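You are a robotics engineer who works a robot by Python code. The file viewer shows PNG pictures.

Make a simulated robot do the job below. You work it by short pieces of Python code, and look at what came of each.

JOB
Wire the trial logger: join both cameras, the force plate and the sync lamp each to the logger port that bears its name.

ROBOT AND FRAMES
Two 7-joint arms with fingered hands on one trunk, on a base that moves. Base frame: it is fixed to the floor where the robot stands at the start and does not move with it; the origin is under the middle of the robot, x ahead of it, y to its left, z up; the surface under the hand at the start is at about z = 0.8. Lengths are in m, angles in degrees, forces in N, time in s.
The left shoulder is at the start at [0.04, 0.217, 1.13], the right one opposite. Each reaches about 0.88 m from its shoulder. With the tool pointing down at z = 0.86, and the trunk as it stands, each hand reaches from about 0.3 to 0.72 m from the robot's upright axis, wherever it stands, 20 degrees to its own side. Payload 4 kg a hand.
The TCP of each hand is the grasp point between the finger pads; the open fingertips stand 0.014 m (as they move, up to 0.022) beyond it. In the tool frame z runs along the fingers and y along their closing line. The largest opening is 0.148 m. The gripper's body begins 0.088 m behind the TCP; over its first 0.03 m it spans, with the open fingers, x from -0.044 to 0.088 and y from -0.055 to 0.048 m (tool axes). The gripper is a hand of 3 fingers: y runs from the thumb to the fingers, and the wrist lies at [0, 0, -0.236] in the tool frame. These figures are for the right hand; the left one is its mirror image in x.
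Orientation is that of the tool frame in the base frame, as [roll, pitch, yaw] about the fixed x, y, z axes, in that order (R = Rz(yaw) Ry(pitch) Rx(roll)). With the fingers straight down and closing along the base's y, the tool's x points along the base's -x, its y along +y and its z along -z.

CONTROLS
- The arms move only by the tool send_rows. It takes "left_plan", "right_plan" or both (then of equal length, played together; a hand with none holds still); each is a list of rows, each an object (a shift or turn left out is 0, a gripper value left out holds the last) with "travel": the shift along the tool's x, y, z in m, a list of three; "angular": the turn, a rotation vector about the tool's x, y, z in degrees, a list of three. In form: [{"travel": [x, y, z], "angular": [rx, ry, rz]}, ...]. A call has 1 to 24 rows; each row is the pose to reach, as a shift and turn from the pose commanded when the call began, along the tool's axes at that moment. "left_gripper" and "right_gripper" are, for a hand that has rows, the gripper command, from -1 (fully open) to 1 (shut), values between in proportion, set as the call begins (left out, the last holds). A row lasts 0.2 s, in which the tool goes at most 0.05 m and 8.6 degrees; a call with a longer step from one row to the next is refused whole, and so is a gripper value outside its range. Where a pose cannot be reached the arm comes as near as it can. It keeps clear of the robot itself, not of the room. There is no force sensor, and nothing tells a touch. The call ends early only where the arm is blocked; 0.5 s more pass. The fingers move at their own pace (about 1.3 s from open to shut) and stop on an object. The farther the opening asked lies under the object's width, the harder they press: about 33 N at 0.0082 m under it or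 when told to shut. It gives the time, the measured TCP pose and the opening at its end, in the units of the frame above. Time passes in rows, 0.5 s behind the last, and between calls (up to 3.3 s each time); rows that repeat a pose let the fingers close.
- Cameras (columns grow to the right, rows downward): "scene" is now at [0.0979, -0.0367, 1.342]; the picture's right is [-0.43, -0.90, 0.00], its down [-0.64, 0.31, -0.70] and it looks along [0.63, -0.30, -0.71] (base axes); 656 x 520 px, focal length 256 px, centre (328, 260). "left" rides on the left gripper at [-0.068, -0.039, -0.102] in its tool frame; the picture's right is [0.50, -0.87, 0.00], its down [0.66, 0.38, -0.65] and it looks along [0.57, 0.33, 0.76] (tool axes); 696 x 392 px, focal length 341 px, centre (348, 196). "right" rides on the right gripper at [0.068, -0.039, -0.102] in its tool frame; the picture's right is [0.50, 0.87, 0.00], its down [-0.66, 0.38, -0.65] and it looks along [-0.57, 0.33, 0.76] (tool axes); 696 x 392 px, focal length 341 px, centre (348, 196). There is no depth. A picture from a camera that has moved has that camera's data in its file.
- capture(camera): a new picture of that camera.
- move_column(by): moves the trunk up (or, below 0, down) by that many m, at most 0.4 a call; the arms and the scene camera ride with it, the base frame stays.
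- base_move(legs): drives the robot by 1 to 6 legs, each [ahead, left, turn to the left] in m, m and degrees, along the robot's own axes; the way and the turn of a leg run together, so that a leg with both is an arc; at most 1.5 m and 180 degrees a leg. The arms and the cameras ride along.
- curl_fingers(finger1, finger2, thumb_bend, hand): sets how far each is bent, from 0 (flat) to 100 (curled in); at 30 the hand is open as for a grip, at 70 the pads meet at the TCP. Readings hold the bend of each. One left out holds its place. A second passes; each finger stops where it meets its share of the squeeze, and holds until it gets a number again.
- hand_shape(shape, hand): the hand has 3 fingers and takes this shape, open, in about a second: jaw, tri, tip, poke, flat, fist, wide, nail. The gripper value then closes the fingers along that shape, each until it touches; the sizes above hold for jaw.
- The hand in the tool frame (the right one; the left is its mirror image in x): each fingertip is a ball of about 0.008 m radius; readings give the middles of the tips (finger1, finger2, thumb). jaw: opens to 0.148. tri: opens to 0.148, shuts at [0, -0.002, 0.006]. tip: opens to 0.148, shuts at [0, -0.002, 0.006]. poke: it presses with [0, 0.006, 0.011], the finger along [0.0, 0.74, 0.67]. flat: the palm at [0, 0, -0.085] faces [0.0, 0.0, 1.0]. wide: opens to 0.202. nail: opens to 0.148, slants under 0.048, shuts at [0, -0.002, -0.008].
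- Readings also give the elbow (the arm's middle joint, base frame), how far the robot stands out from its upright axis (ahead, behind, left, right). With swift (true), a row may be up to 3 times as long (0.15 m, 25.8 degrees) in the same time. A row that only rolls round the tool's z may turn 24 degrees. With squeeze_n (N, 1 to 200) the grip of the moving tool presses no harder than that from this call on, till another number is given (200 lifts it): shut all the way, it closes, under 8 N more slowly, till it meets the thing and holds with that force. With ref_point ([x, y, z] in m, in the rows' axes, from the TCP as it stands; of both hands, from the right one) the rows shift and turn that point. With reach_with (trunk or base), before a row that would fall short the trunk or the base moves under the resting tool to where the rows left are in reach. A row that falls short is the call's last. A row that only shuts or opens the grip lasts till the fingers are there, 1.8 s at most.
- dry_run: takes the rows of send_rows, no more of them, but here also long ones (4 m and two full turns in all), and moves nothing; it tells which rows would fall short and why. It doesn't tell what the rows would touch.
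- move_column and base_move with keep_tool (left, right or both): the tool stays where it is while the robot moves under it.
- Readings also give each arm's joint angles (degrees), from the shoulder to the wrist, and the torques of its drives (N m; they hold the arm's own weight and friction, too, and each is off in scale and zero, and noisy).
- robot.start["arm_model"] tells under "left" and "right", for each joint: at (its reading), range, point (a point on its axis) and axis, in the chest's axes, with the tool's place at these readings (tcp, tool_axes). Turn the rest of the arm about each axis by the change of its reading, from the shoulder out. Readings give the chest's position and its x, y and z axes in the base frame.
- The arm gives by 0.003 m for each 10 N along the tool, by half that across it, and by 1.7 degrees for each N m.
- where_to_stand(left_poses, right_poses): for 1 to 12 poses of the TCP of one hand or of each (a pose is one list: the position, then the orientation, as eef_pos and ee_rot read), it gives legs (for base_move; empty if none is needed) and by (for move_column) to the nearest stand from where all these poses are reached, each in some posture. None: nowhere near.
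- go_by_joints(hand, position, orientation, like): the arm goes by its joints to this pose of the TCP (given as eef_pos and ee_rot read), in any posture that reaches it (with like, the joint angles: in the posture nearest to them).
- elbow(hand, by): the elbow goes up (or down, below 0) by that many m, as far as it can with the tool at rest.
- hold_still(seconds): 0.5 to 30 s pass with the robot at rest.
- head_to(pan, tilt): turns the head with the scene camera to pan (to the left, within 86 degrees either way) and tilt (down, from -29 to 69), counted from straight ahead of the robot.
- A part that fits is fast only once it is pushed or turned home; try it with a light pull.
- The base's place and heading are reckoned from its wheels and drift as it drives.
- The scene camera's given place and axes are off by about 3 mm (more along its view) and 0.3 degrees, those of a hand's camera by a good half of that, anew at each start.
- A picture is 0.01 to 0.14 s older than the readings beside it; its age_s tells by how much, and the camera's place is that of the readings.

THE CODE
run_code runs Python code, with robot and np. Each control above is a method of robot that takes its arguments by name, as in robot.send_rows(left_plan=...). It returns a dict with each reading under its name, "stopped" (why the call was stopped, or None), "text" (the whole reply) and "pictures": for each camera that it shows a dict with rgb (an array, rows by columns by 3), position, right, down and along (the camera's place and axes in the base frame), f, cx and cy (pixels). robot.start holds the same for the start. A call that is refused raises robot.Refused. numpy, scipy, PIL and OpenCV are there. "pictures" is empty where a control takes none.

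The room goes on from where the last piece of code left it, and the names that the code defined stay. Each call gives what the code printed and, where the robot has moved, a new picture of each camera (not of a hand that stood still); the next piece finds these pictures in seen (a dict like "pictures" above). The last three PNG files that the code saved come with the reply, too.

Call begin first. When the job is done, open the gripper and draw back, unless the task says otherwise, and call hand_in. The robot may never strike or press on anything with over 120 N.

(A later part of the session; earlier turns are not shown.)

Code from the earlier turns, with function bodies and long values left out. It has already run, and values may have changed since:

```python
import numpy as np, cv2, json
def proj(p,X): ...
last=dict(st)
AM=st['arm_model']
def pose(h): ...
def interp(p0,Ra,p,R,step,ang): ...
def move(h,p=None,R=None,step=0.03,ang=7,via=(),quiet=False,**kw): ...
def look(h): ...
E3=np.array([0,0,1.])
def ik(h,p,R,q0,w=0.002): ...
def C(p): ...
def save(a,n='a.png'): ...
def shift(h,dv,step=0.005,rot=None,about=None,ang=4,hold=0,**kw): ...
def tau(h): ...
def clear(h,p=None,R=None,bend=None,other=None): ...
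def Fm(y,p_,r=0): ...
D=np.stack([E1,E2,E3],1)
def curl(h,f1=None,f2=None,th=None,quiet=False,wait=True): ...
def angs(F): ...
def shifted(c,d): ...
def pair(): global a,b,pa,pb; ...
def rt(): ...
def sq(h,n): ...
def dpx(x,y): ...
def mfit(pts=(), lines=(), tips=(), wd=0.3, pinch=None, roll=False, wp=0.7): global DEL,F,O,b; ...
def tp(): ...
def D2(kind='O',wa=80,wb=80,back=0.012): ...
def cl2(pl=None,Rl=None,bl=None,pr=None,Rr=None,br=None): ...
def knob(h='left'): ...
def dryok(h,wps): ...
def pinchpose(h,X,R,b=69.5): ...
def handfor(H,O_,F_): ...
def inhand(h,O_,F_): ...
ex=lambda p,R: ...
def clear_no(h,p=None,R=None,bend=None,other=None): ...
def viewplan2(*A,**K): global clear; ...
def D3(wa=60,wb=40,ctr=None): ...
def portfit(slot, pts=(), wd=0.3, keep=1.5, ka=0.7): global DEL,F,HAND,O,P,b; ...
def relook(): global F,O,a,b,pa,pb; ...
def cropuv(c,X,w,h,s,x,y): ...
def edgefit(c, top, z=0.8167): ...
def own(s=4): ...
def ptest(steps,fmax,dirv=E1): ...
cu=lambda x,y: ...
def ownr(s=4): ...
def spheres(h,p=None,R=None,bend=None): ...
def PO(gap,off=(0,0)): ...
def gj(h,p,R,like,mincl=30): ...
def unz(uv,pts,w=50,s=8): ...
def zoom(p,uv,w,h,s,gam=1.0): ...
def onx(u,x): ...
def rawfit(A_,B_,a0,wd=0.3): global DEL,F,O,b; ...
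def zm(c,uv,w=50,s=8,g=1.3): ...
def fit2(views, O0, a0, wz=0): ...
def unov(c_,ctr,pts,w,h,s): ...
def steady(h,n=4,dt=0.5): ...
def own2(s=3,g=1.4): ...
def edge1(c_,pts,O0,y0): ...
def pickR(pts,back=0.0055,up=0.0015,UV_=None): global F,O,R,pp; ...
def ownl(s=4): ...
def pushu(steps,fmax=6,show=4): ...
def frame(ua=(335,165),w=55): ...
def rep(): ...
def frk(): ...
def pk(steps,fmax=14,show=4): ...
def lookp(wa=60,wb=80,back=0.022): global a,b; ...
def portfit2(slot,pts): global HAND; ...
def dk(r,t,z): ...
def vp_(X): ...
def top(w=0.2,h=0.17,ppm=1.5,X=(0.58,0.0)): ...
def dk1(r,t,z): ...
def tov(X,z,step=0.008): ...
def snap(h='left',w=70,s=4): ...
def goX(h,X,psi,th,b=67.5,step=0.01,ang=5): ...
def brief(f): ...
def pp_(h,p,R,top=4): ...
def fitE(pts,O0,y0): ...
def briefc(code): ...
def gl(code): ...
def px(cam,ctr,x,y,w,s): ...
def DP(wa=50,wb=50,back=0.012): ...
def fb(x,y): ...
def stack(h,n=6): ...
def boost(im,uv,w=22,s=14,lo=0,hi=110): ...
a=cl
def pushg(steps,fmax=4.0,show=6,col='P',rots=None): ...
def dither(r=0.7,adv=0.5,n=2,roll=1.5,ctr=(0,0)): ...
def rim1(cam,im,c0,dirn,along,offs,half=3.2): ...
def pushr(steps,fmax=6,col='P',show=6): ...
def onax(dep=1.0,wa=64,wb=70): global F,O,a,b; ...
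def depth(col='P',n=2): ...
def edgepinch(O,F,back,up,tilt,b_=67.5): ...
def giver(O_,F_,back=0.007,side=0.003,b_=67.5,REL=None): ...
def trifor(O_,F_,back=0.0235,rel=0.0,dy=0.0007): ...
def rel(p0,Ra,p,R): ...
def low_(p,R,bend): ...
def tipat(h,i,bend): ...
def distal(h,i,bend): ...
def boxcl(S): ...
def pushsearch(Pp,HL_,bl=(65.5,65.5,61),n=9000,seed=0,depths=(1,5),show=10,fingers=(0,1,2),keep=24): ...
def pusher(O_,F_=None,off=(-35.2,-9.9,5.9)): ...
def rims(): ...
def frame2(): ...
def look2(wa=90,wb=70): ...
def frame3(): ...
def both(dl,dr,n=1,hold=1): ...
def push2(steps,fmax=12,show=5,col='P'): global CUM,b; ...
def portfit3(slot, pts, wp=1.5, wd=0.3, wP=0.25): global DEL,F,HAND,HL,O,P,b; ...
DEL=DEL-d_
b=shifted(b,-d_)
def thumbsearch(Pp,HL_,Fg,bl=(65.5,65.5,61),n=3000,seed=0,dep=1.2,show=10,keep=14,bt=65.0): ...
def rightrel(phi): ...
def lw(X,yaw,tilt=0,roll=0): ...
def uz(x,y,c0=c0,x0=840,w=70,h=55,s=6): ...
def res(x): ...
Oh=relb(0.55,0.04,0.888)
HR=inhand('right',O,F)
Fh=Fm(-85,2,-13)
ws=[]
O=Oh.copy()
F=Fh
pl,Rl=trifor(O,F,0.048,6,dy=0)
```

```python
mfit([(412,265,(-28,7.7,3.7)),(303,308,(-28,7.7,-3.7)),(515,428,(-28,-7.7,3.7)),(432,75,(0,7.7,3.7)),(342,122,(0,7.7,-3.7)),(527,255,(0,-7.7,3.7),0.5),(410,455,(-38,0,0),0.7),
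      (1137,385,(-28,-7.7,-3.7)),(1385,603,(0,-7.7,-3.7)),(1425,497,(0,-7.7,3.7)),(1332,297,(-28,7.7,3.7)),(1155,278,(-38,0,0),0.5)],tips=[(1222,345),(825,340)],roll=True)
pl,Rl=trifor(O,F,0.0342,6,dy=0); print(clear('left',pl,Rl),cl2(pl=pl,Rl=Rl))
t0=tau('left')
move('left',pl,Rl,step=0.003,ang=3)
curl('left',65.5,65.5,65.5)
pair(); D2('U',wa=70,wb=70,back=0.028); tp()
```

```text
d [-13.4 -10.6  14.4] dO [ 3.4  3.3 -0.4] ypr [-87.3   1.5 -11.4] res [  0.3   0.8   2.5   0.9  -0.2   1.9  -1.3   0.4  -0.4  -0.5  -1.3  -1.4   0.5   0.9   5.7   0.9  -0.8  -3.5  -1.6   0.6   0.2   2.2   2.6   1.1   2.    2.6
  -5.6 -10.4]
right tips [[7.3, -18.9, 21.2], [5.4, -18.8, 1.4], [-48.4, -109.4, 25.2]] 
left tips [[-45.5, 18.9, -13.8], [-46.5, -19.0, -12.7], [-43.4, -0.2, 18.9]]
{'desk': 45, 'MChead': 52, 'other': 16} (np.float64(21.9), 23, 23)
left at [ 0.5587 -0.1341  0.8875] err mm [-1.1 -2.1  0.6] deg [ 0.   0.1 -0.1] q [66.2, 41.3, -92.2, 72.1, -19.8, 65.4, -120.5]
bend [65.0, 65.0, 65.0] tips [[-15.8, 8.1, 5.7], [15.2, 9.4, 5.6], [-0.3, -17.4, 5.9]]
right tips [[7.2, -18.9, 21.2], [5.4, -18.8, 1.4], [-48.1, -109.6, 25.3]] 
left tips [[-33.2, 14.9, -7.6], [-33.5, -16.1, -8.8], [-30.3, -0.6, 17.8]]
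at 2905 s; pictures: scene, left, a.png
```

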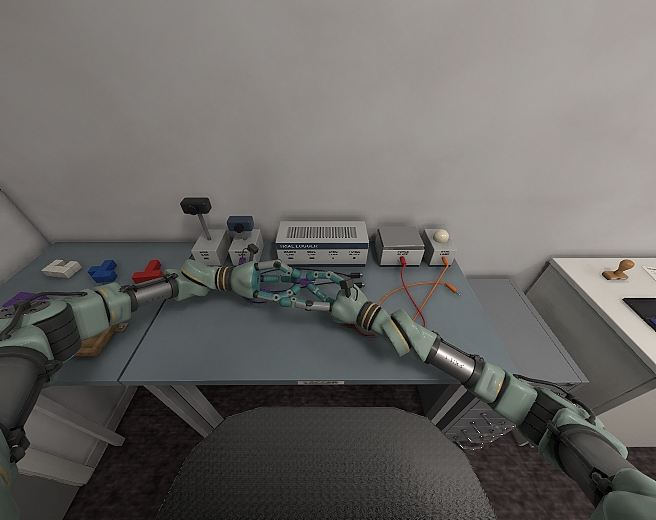

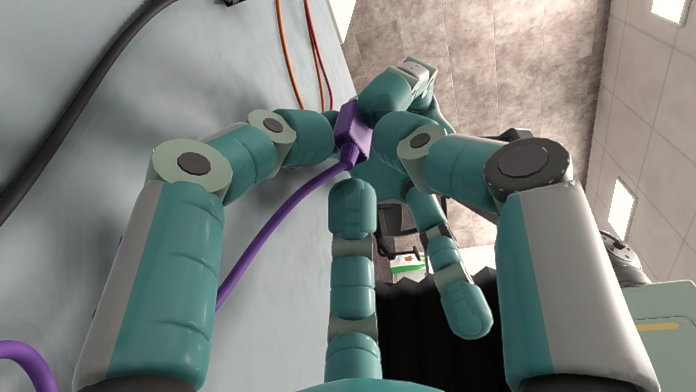

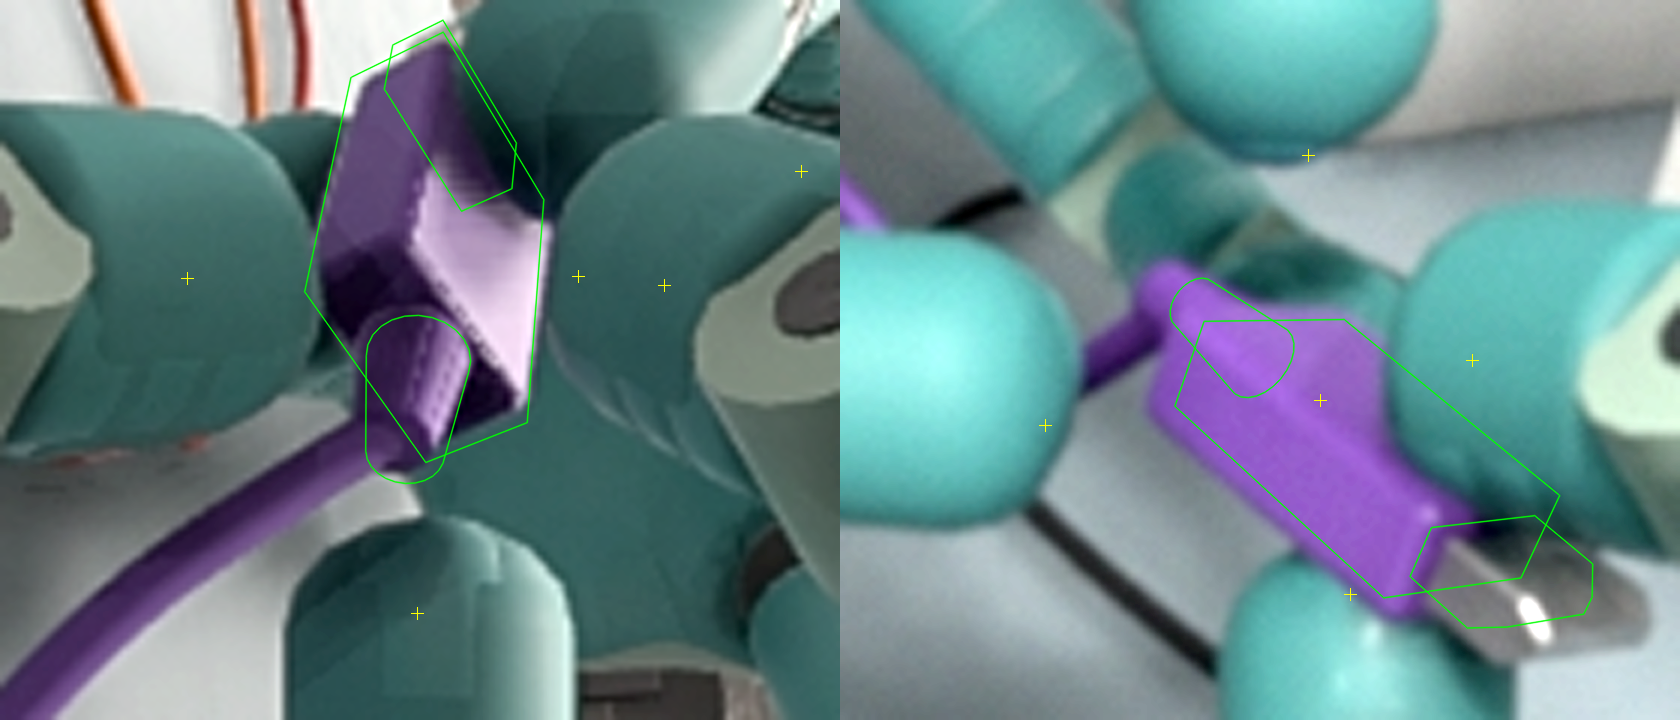

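```python
pts_=[(412,240,(-28,7.7,3.7)),(315,283,(-28,7.7,-3.7)),(525,402,(-28,-7.7,3.7)),(445,42,(0,7.7,3.7)),(358,88,(0,7.7,-3.7)),(550,225,(0,-7.7,3.7),0.5),(405,440,(-38,0,0),0.7),
      (1147,400,(-28,-7.7,-3.7)),(1395,615,(0,-7.7,-3.7)),(1435,510,(0,-7.7,3.7)),(1340,308,(-28,7.7,3.7)),(1165,290,(-38,0,0),0.5)]
d_=np.array([-13.4,-10.6,14.4])*1e-3
uv=[dpx(*t[:2]) for t in pts_]+[dpx(940,380),dpx(1288,15)]
_dpx=dpx
tab={(t[0],t[1]):u for t,u in zip(pts_+[(940,380),(1288,15)],uv)}
dpx=lambda x,y: tab[(x,y)]
DEL=DEL-d_; b=shifted(b,-d_); O=O-np.array([3.4,3.3,-0.4])*1e-3
mfit(pts_,tips=[(940,380),(1288,15)],roll=True)
dpx=_dpx
D2('U',wa=70,wb=70,back=0.028); print(DEL)
```

```text
d [ 2.3  0.2 -2.9] dO [-0.2 -2.1 -0.8] ypr [-88.4   2.9 -14.3] res [-1.3  0.2 -0.1  0.4 -0.5  0.4  0.4 -0.1  1.7 -0.6 -0.1 -2.5 -0.3 -0.7 -0.9 -1.5 -0.7  0.7  0.4  1.1 -0.2 -0.3 -0.1 -0.8  3.  -1.7 -0.2  1.9]
right tips [[-10.1, 1.8, 9.1], [-12.3, 2.8, -10.6], [-63.2, -90.3, 9.7]] 
left tips [[-39.3, 17.4, -4.7], [-38.8, -13.5, -7.5], [-35.5, 0.7, 19.8]]
[ 0.0016  0.0039 -0.0018]
at 2905 s; pictures: a.png
```

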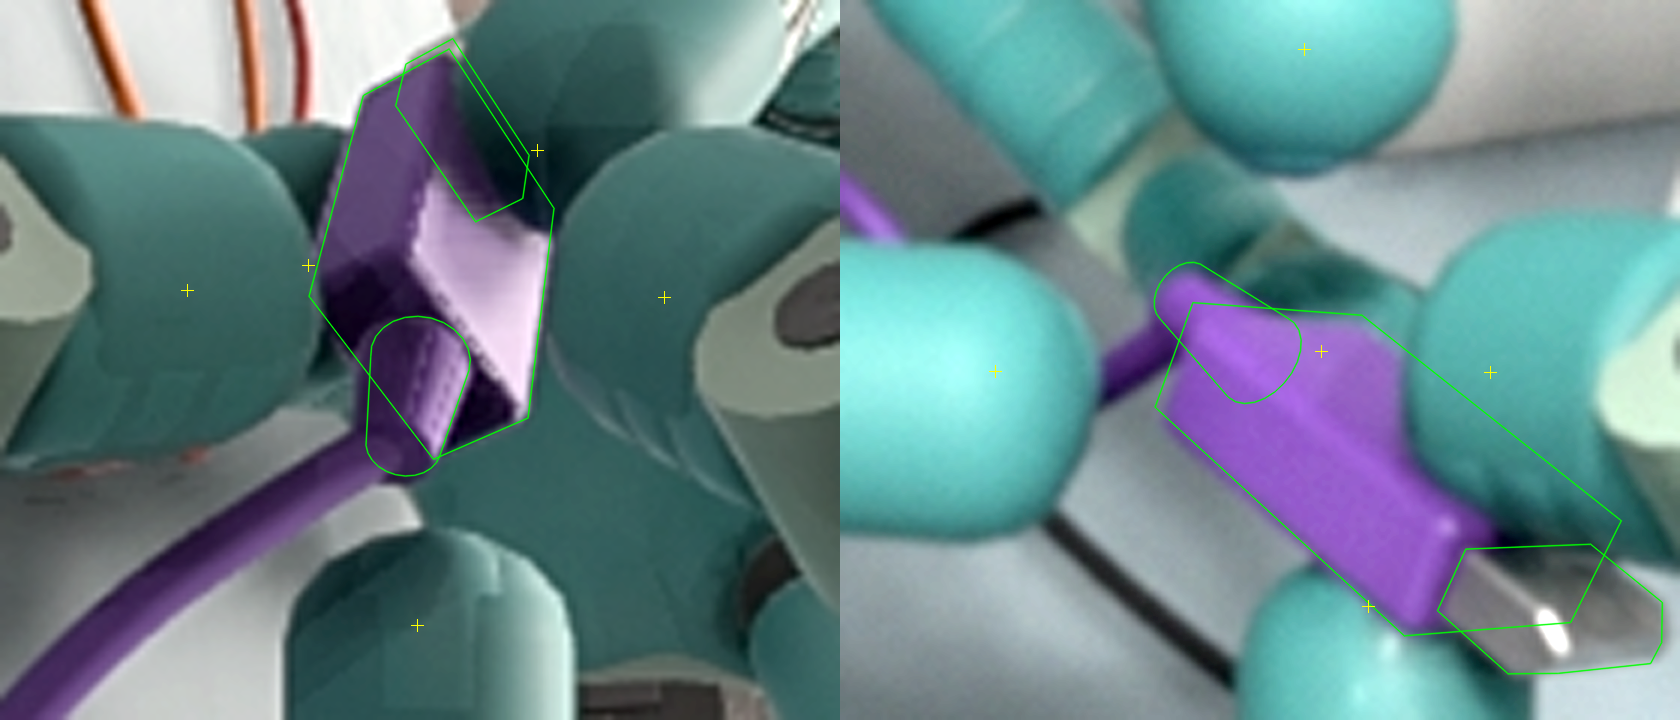

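```python
shift('left',F@np.array([3.9,-1.8,-2.0])*1e-3,step=0.0015,hold=1)
curl('left',67,67,67)
pair(); D2('U',wa=60,wb=60,back=0.028); tp()
```

```text
bend [67.0, 67.0, 67.0] tips [[-11.7, 7.5, 6.6], [11.8, 6.7, 6.1], [0.3, -13.2, 5.9]]
right tips [[-10.8, 1.9, 9.3], [-11.9, 3.4, -11.1], [-64.0, -90.1, 9.7]] 
left tips [[-33.6, 12.0, -8.8], [-33.9, -12.8, -6.1], [-31.9, -2.3, 14.2]]
at 2909 s; pictures: scene, left, a.png
```

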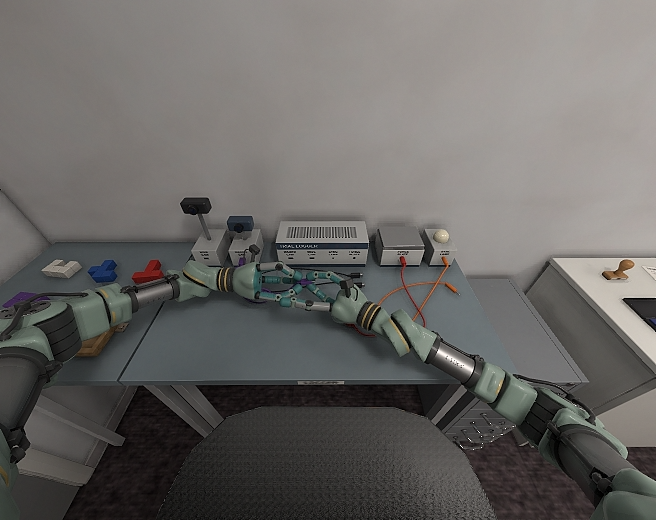

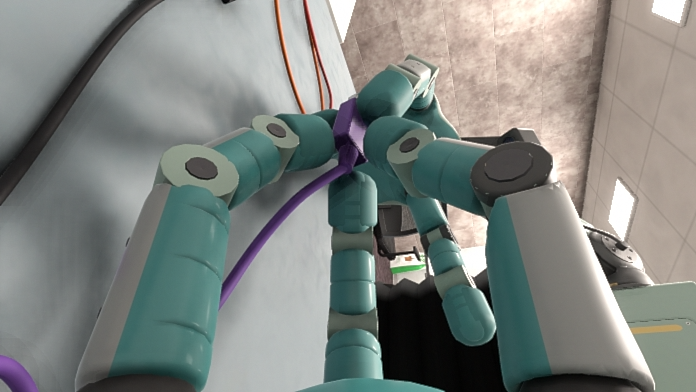

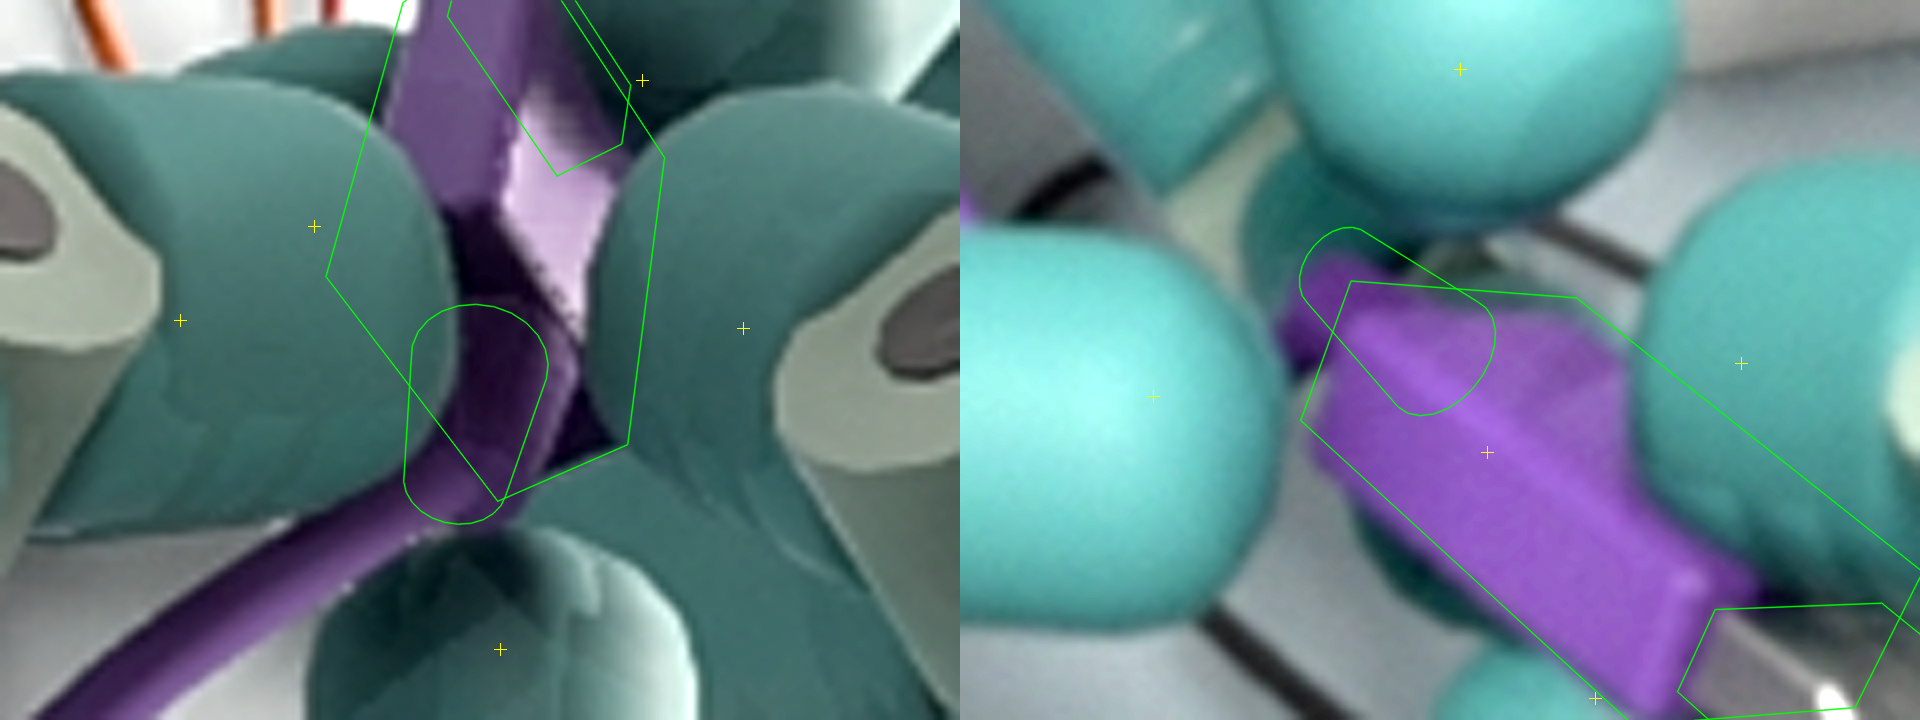

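```python
def two(ca,cb,w=48,h=44,s=4):
    l_=C(look('left')); r_=C(look('right'))
    return np.vstack([zoom(l_,ca,w,h,s,gam=0.7),zoom(r_,cb,w,h,s,gam=0.7)])
ca=proj(a,O-F[:,0]*0.024);cb=proj(b,O-F[:,0]*0.02)
ims=[two(ca,cb)]
for v in (67.8,68.5,69.1,69.7):
    curl('left',v,v,v); ims.append(two(ca,cb))
save(np.hstack(ims),'a.png')
```

```text
bend [68.0, 67.0, 67.0] tips [[-11.1, 6.0, 7.1], [11.8, 6.7, 6.1], [0.3, -13.2, 5.9]]
bend [67.0, 68.0, 68.0] tips [[-11.1, 6.0, 5.8], [9.7, 5.9, 5.7], [-0.1, -12.6, 6.5]]
bend [68.0, 67.0, 70.0] tips [[-9.7, 6.1, 6.5], [10.3, 6.6, 6.6], [-0.6, -7.1, 5.4]]
bend [68.0, 70.0, 69.0] tips [[-9.7, 6.2, 6.1], [7.9, 3.3, 5.5], [-0.2, -11.7, 5.3]]
at 2923 s; pictures: scene, right, left, a.png
```

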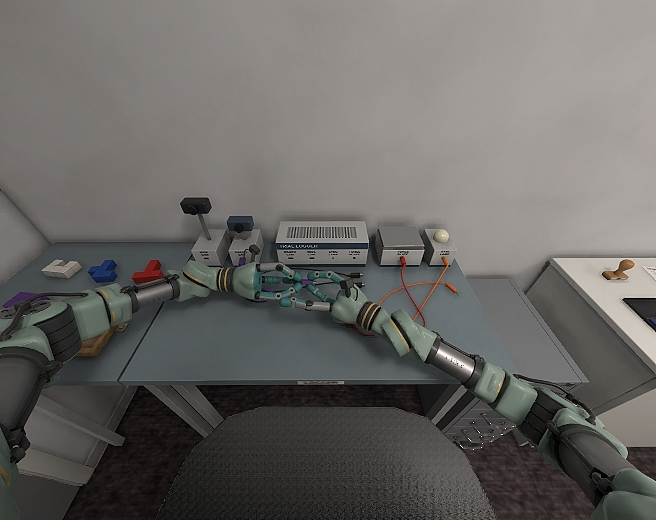

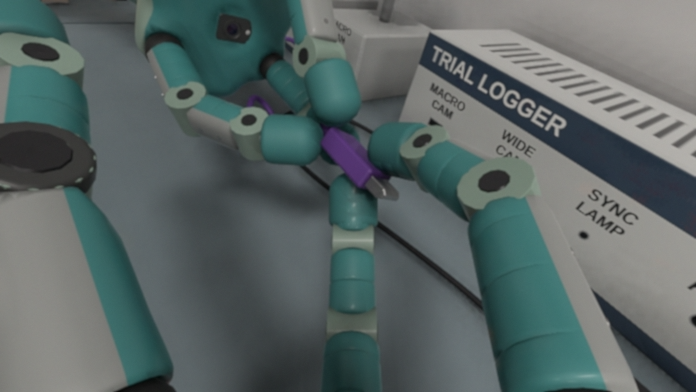

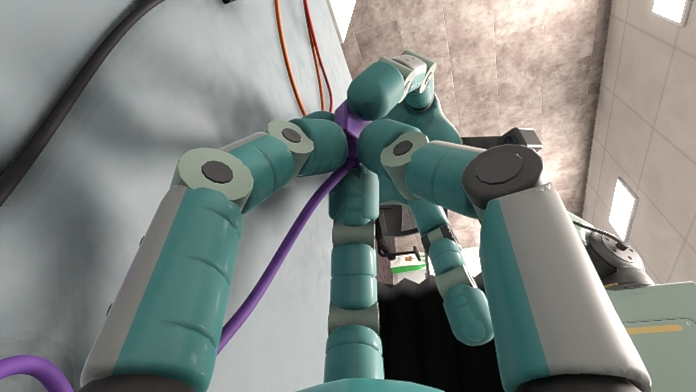

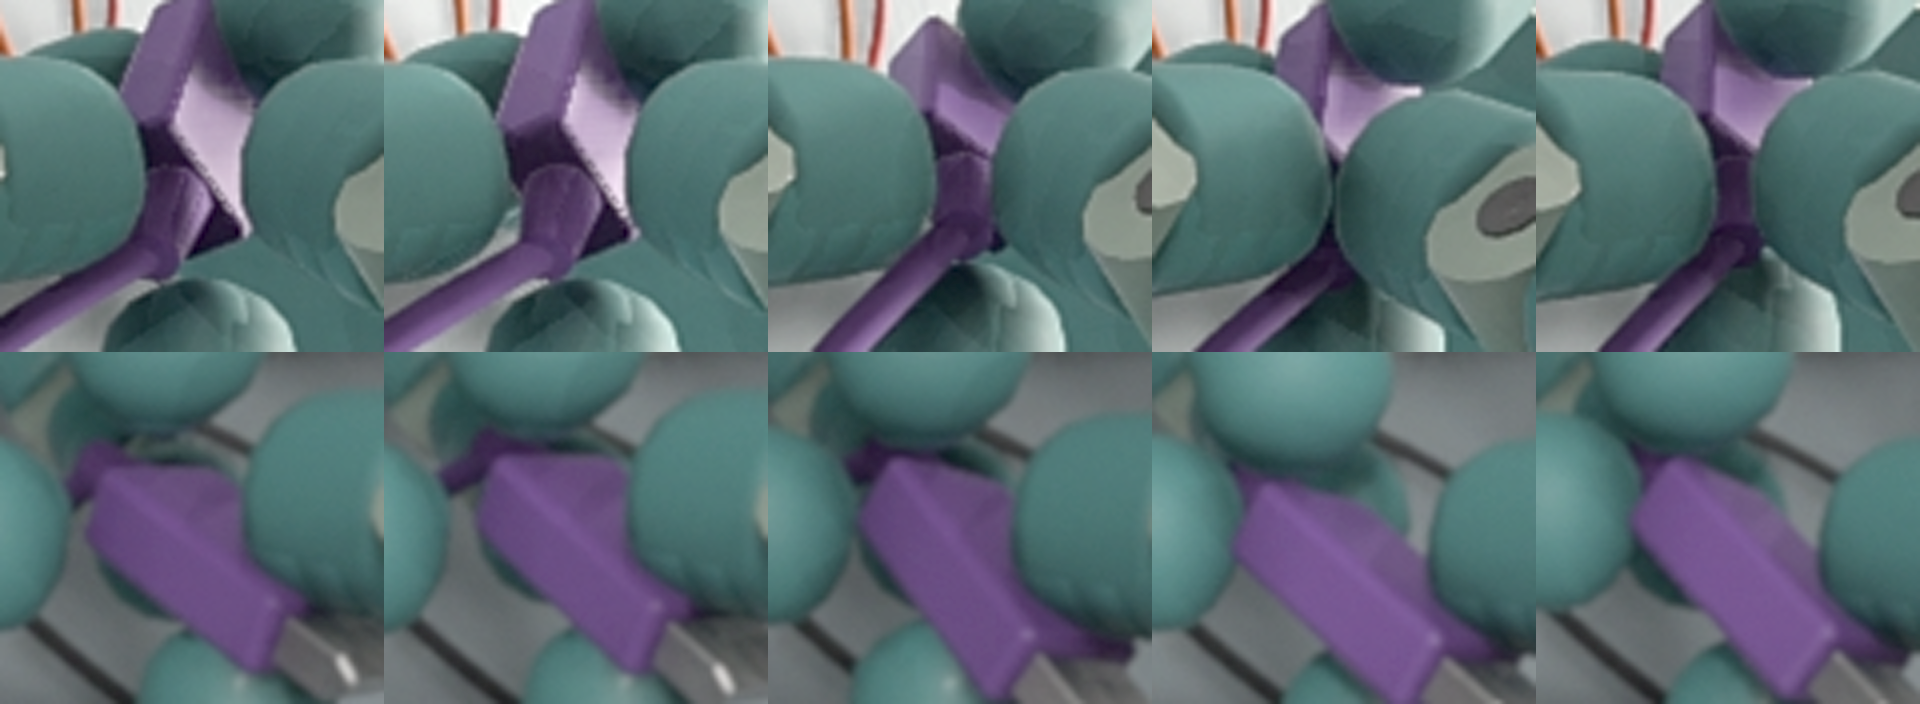

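```python
pair(); D2('U',wa=60,wb=60,back=0.018); tp(); print(last['right_bend'],last['right_fingertips'])
```

```text
right tips [[-5.5, 7.8, 6.1], [-11.9, 5.5, -14.2], [-62.4, -90.2, 10.0]] 
left tips [[-34.4, 8.8, -4.8], [-34.2, -8.9, -2.7], [-32.7, -1.6, 12.6]]
[65.0, 65.0, 26.0] [[0.0098, 0.0119, 0.0085], [-0.0114, 0.0094, 0.0088], [-0.0011, -0.1003, -0.0028]]
at 2924 s; pictures: scene, a.png
```

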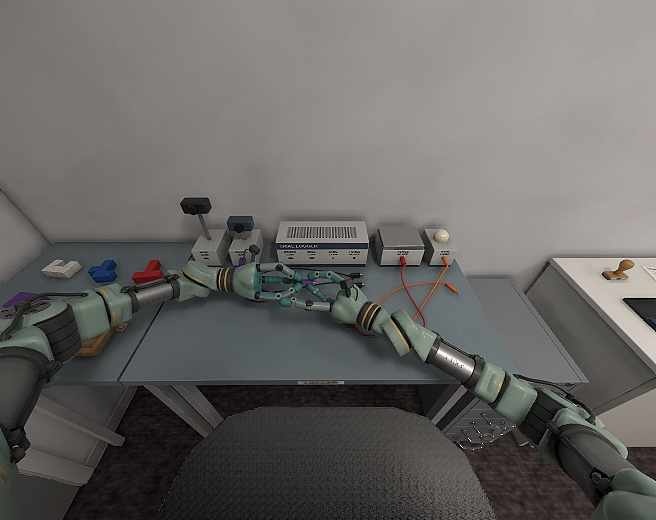

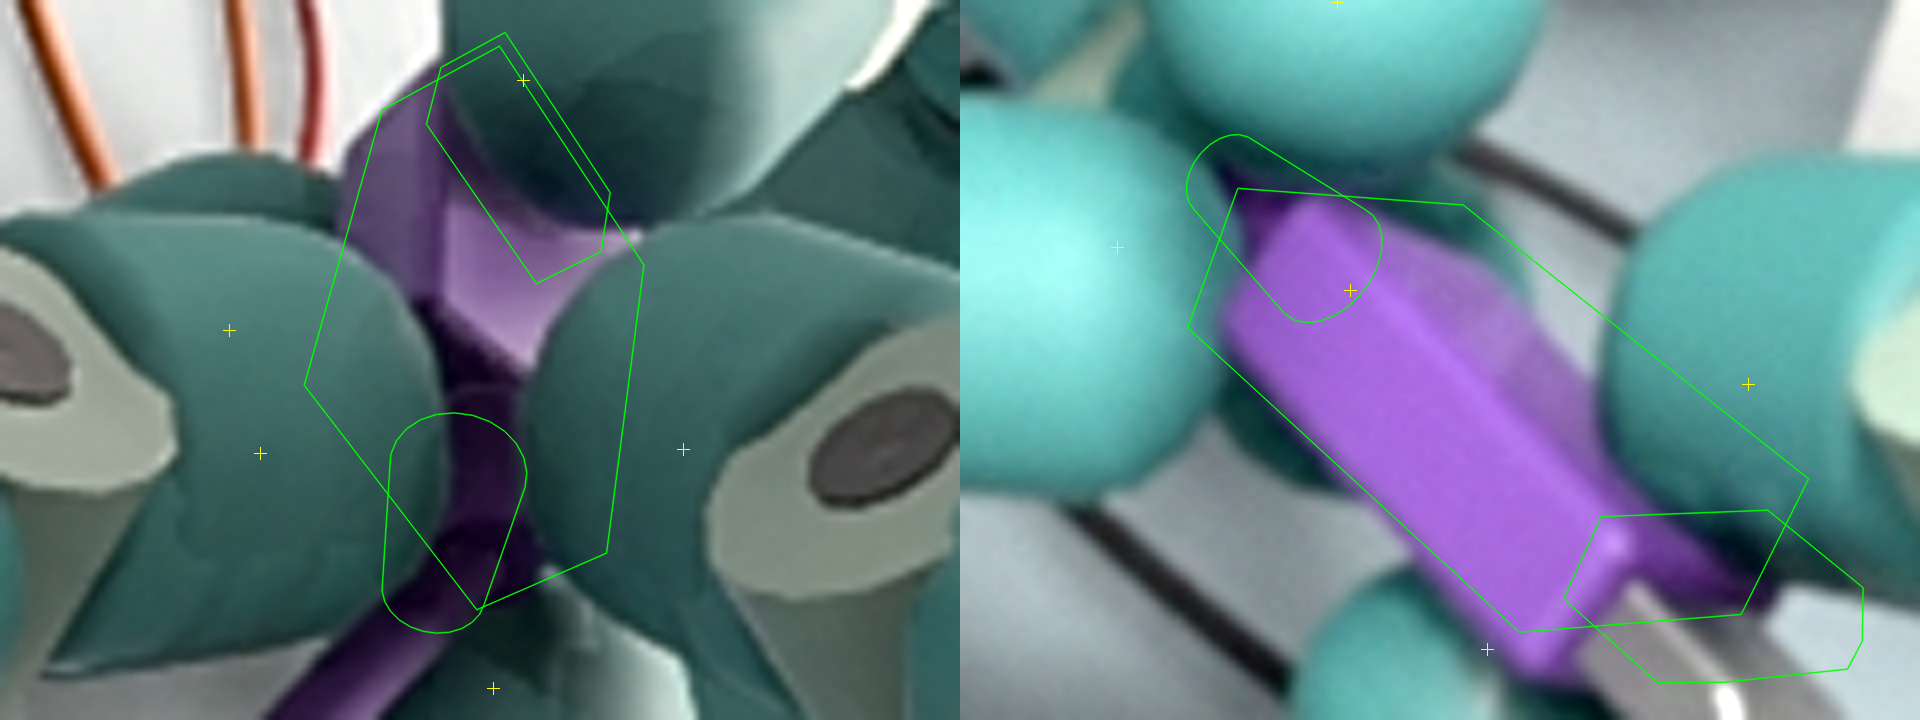

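```python
cb=proj(b,O-F[:,0]*0.012); ca=proj(a,O-F[:,0]*0.02)
ims=[two(ca,cb,w=58,h=50)]
for v in (66.5,63.5,60):
    curl('right',v,v); ims.append(two(ca,cb,w=58,h=50))
save(np.hstack(ims),'a.png'); print(last['left_bend'],last['left_fingertips'])
```

```text
bend [66.0, 66.0, 26.0] tips [[14.7, 7.8, 6.0], [-13.4, 8.5, 5.8], [-1.1, -100.3, -2.8]]
bend [63.0, 64.0, 26.0] tips [[18.4, 9.3, 5.7], [-17.2, 10.4, 6.2], [-1.1, -100.3, -2.8]]
bend [60.0, 60.0, 26.0] tips [[23.4, 12.8, 6.2], [-23.3, 13.2, 6.7], [-1.1, -100.3, -2.8]]
[69.0, 68.0, 69.0] [[-0.0093, 0.0054, 0.006], [0.0103, 0.005, 0.0063], [-0.0008, -0.0109, 0.0064]]
at 2934 s; pictures: scene, right, a.png
```

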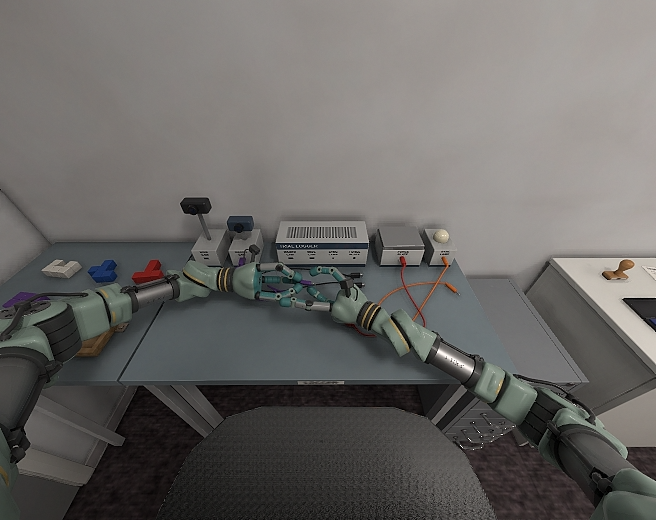

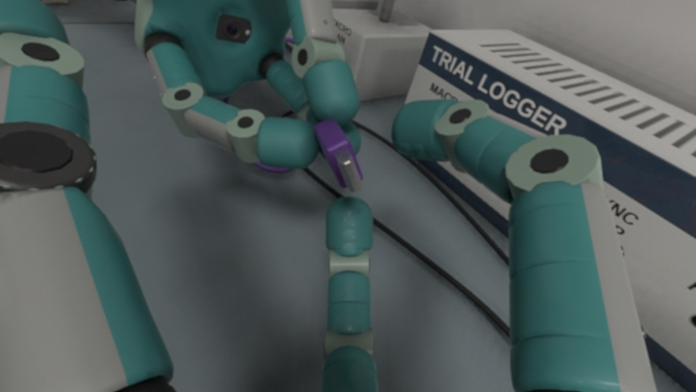

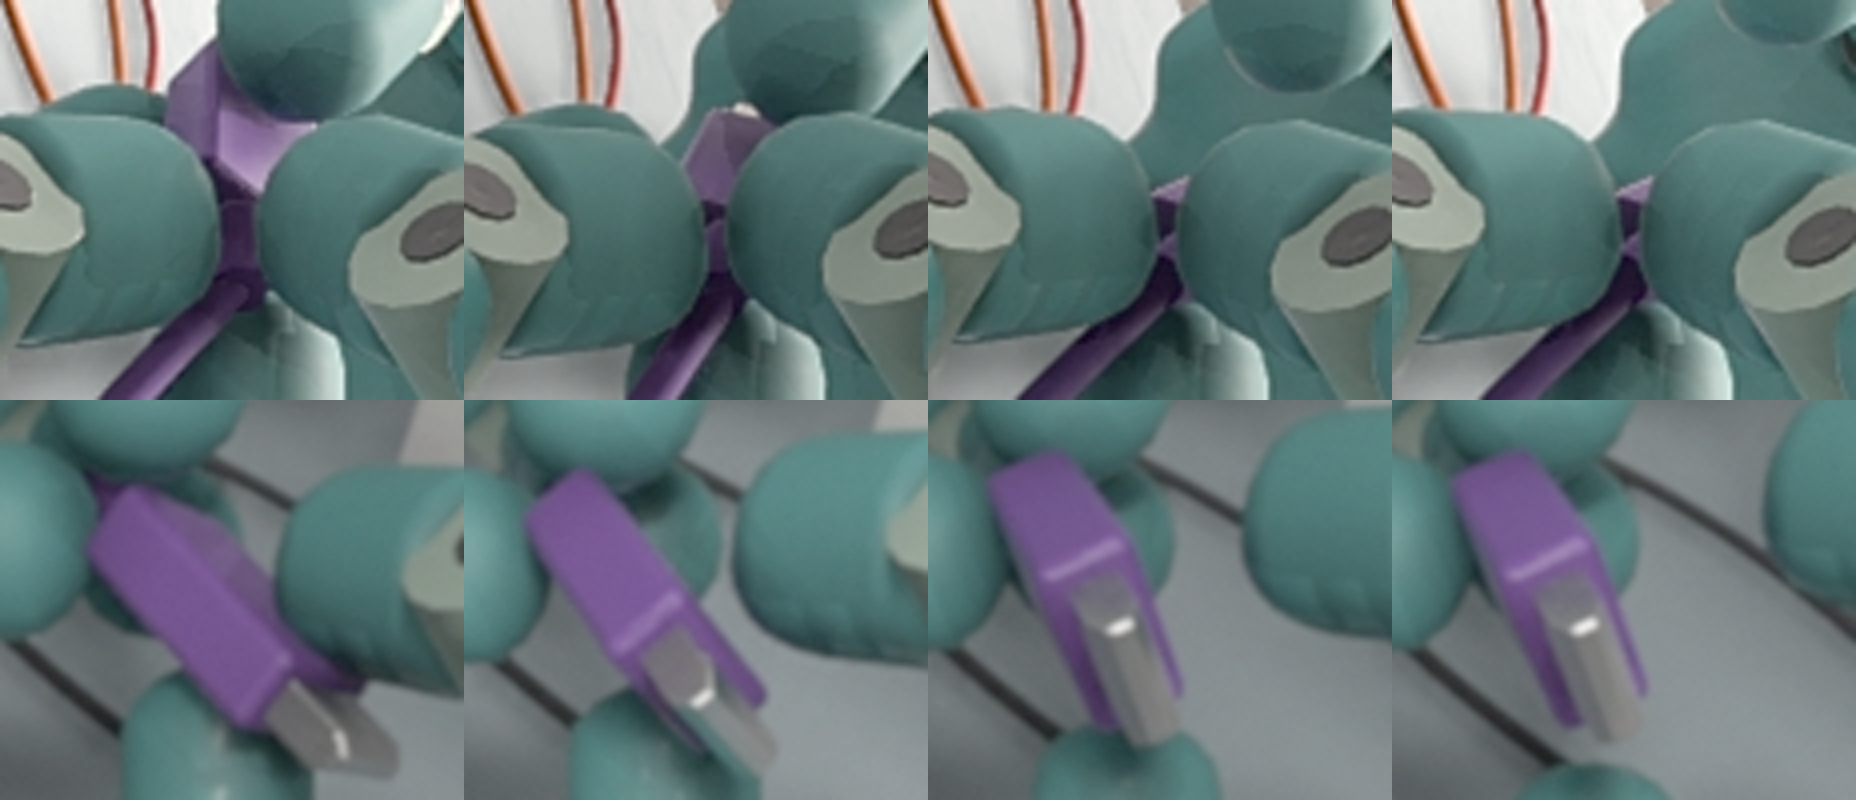

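```python
p_,R_=pose('right'); shift('right',-R_[:,2]*0.012,step=0.006)
F=Fm(-108,-5,-72); O=knob('left')+F[:,0]*0.034
pair(); D2('U',wa=60,wb=50,back=0.014); tp()
```

```text
right tips [[1.1, -12.2, 22.9], [0.9, 26.0, -3.9], [-26.6, -56.4, -80.8]] 
left tips [[-36.7, 9.5, 4.7], [-30.1, -0.7, -10.8], [-34.9, -8.8, 6.2]]
at 2935 s; pictures: scene, right, a.png
```

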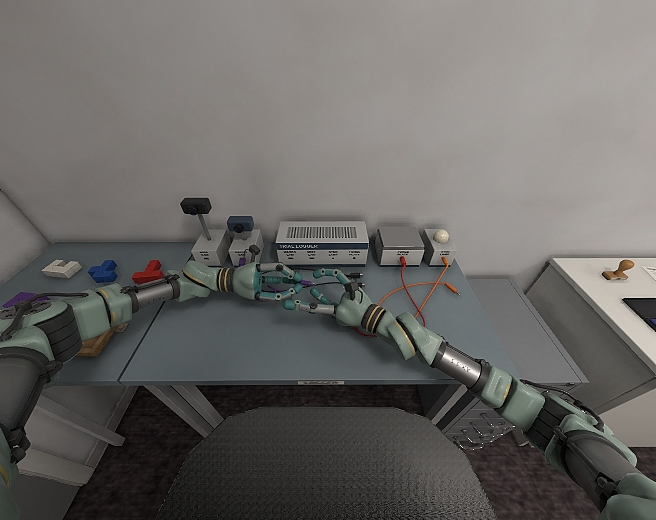

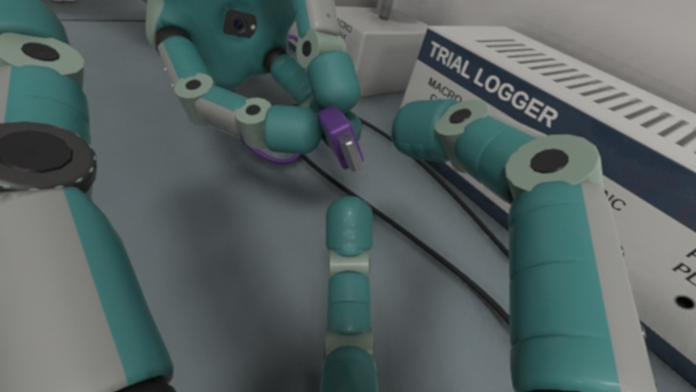

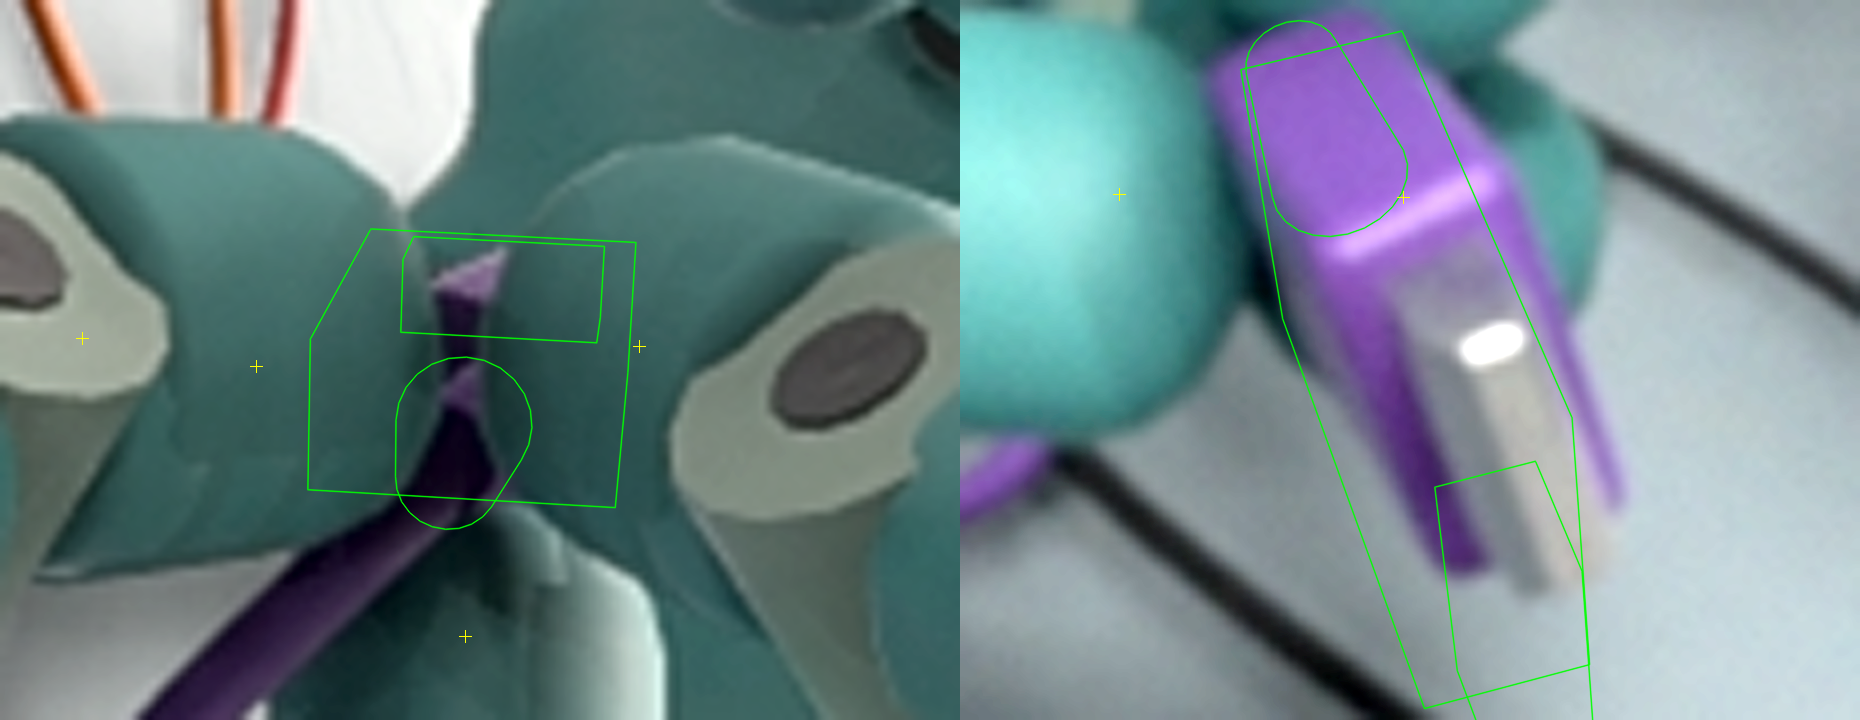

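```python
mfit([(1208,75,(-28,-7.7,-3.7)),(1365,8,(-28,-7.7,3.7)),(1325,262,(0,-7.7,-3.7)),(1510,172,(0,-7.7,3.7)),(1440,580,(0,7.7,-3.7)),(1630,505,(0,7.7,3.7)),(1490,345,(9.3,-5.6,0),0.5),(1575,590,(9.3,6,0),0.5),(458,455,(-38,0,0),0.7)],roll=True,wd=1.0)
D2('U',wa=60,wb=50,back=0.014)
HL=inhand('left',O,F); print(HL[0]*1e3,'\n',HL[1]); print(pose('left')[1].T@D)
```

```text
d [ 0.1 -0.1  0.1] dO [-6.  -2.1 13.1] ypr [-114.6   15.9  -62.2] res [ 0.6 -0.5 -0.6  0.1  0.2 -1.3 -0.9  0.5  1.8  0.2 -1.1  0.8 -0.1 -0.4  0.5  0.7 -0.1  0.1]
right tips [[-2.4, 4.7, 22.9], [-17.0, 35.4, -9.1], [-12.2, -62.5, -71.2]] 
left tips [[-45.7, 7.9, 4.1], [-35.9, -1.5, -10.1], [-37.2, -7.9, 8.1]]
[19.391  -9.2151 39.6408] 
 [[ 0.4808 -0.4694 -0.7406]
 [-0.2483  0.7372 -0.6284]
 [ 0.8409  0.4861  0.2379]]
[[-0.9791 -0.0393  0.1994]
 [-0.2017  0.0704 -0.9769]
 [ 0.0244 -0.9967 -0.0769]]
at 2935 s; pictures: a.png
```

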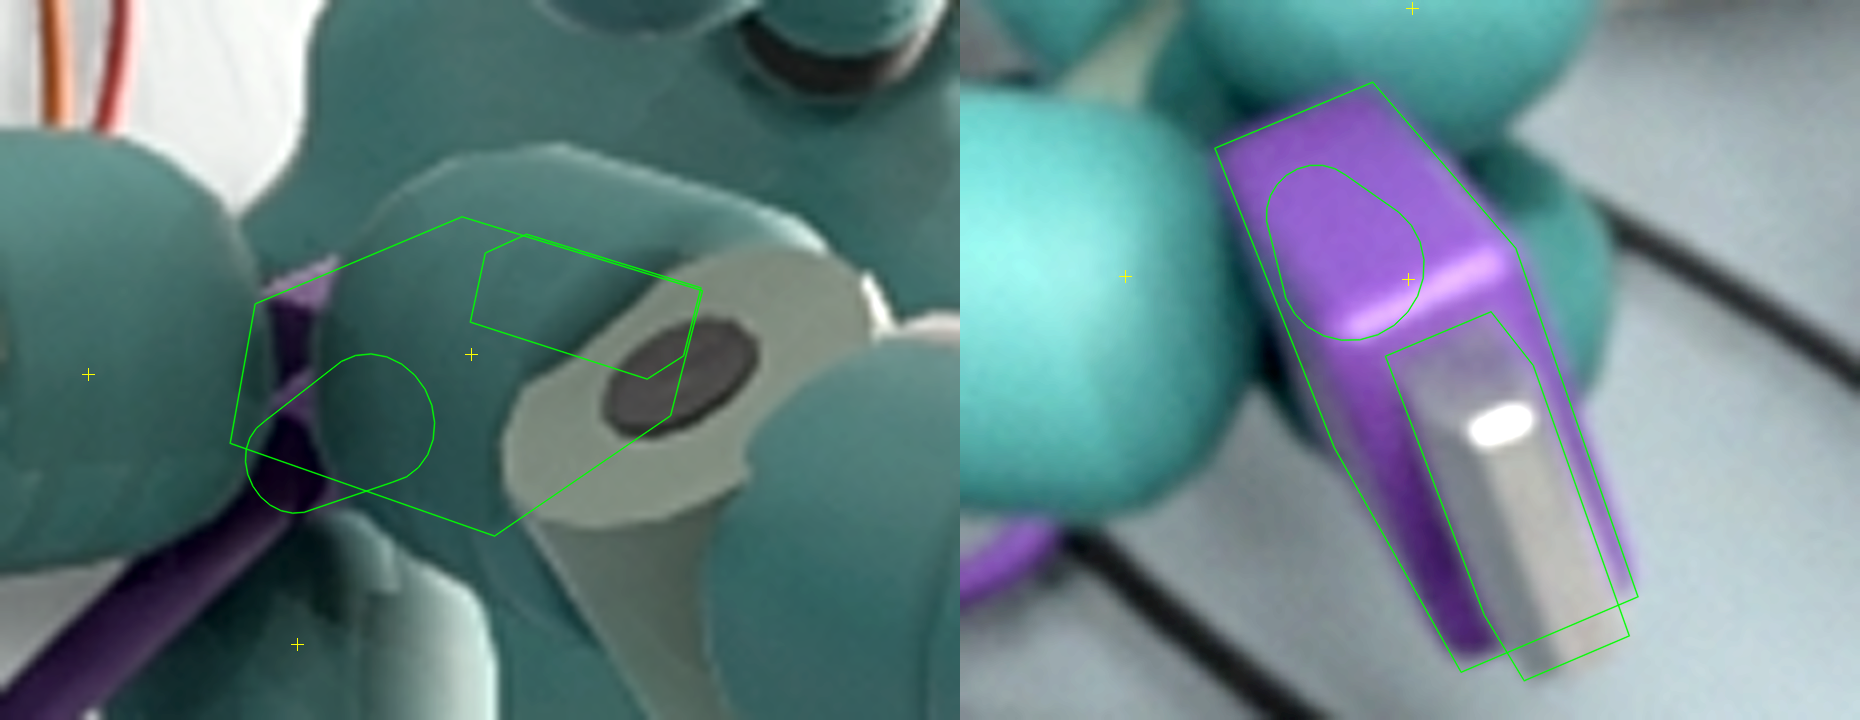

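```python
for phi in (40,48,56,65):
    Rr=F@rightrel(phi); pr=pinchpose('right',O-DEL+F@np.array([-0.007,0,0]),Rr,67.5)
    print(phi,np.round(Rr[:,2]@D,2),clear('right',pr,Rr,(64,64,26)),clear('right',pr-Rr[:,2]*0.025,Rr,(62,62,26)))
Rr=F@rightrel(48); pr=pinchpose('right',O-DEL+F@np.array([-0.007,0,0]),Rr,67.5)
p_,R_=pose('right')
ws=[(p_-R_[:,2]*0.02,R_),(pr-Rr[:,2]*0.04,Rr),(pr-Rr[:,2]*0.022,Rr)]
print(dryok('right',ws))
for q_ in interp(ws[0][0],ws[0][1],ws[1][0],ws[1][1],0.01,10): 
    T=spheres('right',*q_); PL=np.array([O+F[:,0]*x for x in (0.009,0,-0.014,-0.028)])
    print(clear('right',*q_),round((np.linalg.norm(T[:,None,:3]+DEL-PL[None],axis=2)-T[:,None,3]).min()*1e3))
```

```text
40 [ 0.51  0.4  -0.76] {'desk': 75, 'L1': 129, 'other': 5} {'desk': 92, 'L1': 143, 'other': 25}
48 [ 0.51  0.28 -0.82] {'desk': 75, 'L1': 130, 'other': -5} {'desk': 94, 'L1': 144, 'other': 15}
56 [ 0.49  0.15 -0.86] {'desk': 76, 'L1': 130, 'other': -8} {'desk': 95, 'L1': 144, 'other': 4}
65 [ 0.46 -0.01 -0.89] {'desk': 76, 'L1': 127, 'other': -7} {'desk': 97, 'L1': 141, 'other': -7}
right hand would fall short: row 2, 3 (row 2: joint 5 at its end (1 is at the shoulder); short by 0.039 m and 48.0 degrees; another posture of the arm reaches the last pose; with reach_with the robot looks for a place from which the rows are in reach)
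right fingertips at the last pose, as now bent (base frame): [[0.545, -0.194, 0.924], [0.506, -0.179, 0.903], [0.539, -0.085, 0.962]]
False
{'desk': 35, 'L1': 139, 'other': 38} 10
{'desk': 49, 'L1': 139, 'other': 37} 12
{'desk': 61, 'L1': 140, 'other': 37} 14
{'desk': 71, 'L1': 142, 'other': 39} 12
{'desk': 83, 'L1': 145, 'other': 42} 14
{'desk': 94, 'L1': 148, 'other': 46} 20
{'desk': 104, 'L1': 152, 'other': 41} 27
at 2935 s; pictures: scene
```

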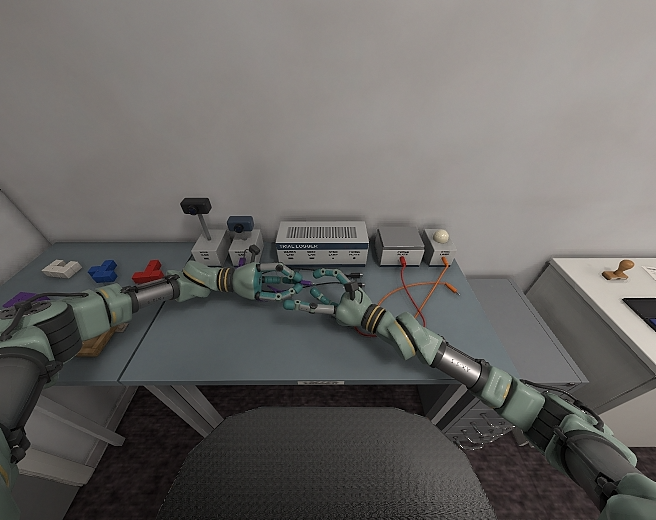

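```python
Ob=np.array([0.55,-0.185,0.875])
for Fq in (Fm(-95,5,-62),Fm(-95,0,-45),Fm(-100,5,-75)):
    pl,Rl=handfor(HL,Ob,Fq); S=spheres('left',pl,Rl)
    print(np.round(angs(Fq)),'left',clear('left',pl,Rl),np.round(Rl[:,2]@D,2),dryok('left',[(pl,Rl)]))
    for phi in (25,33,42):
        Rr=Fq@rightrel(phi); pr=pinchpose('right',Ob-DEL+Fq@np.array([-0.007,0,0]),Rr,67.5)
        q_,e_,m_=ik('right',pr,Rr,np.array(last['right_joint angles']))
        print('   ',phi,np.round(Rr[:,2]@D,2),[clear('right',pr,Rr,(64,64,t_),other=S)['other'] for t_ in (0,20,40)],clear('right',pr,Rr,(64,64,20),other=S)['desk'],np.round(q_),round(e_,3),round(m_))
print(last['right_joint angles'],AM['right']['range'])
```

```text
[-95.   5. -62.] left {'desk': 45, 'MChead': 97, 'other': 14} [ 0.36 -0.9  -0.24] True
    25 [ 0.27  0.85 -0.45] [16, 16, 16] 47 [  64.   35.  -80.  101. -101.   31.  -60.] 0.0 43
    33 [ 0.32  0.77 -0.55] [16, 16, 8] 50 [  67.   34.  -80.  105. -122.   40.  -42.] 0.0 39
    42 [ 0.37  0.66 -0.65] [17, 7, 0] 52 [  72.   32.  -85.  108. -135.   50.  -30.] 0.0 29
[-95.  -0. -45.] left {'desk': 42, 'L1': 113, 'other': 15} [ 0.44 -0.88 -0.18] True
    25 [ 0.38  0.88 -0.3 ] [16, 16, 16] 37 [  52.   36.  -70.  103. -111.   24.  -70.] 0.0 41
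    33 [ 0.46  0.8  -0.39] [16, 16, 8] 42 [  43.   31.  -56.  109. -138.   45.  -61.] 0.0 26
    42 [ 0.54  0.7  -0.47] [16, 7, 0] 44 [  45.   28.  -57.  114. -157.   59.  -51.] 0.0 7
[-100.    5.  -75.] left {'desk': 44, 'L1': 68, 'other': 16} [ 0.2  -0.92 -0.33] True
    25 [ 0.26  0.84 -0.49] [16, 16, 16] 53 [  66.   35.  -81.  100. -101.   34.  -46.] 0.0 44
    33 [ 0.28  0.75 -0.6 ] [16, 16, 8] 56 [  71.   33.  -84.  102. -114.   41.  -33.] 0.0 42
    42 [ 0.29  0.64 -0.71] [17, 7, 0] 57 [  78.   30.  -90.  103. -121.   49.  -24.] 0.0 41
[32.2, 31.1, -57.1, 108.1, -162.3, 12.0, -52.0] [[-66.0, 170.0], [-23.0, 147.0], [-147.0, 147.0], [2.0, 144.0], [-164.0, 164.0], [-164.0, 164.0], [-172.0, 172.0]]
at 2935 s; pictures: scene
```

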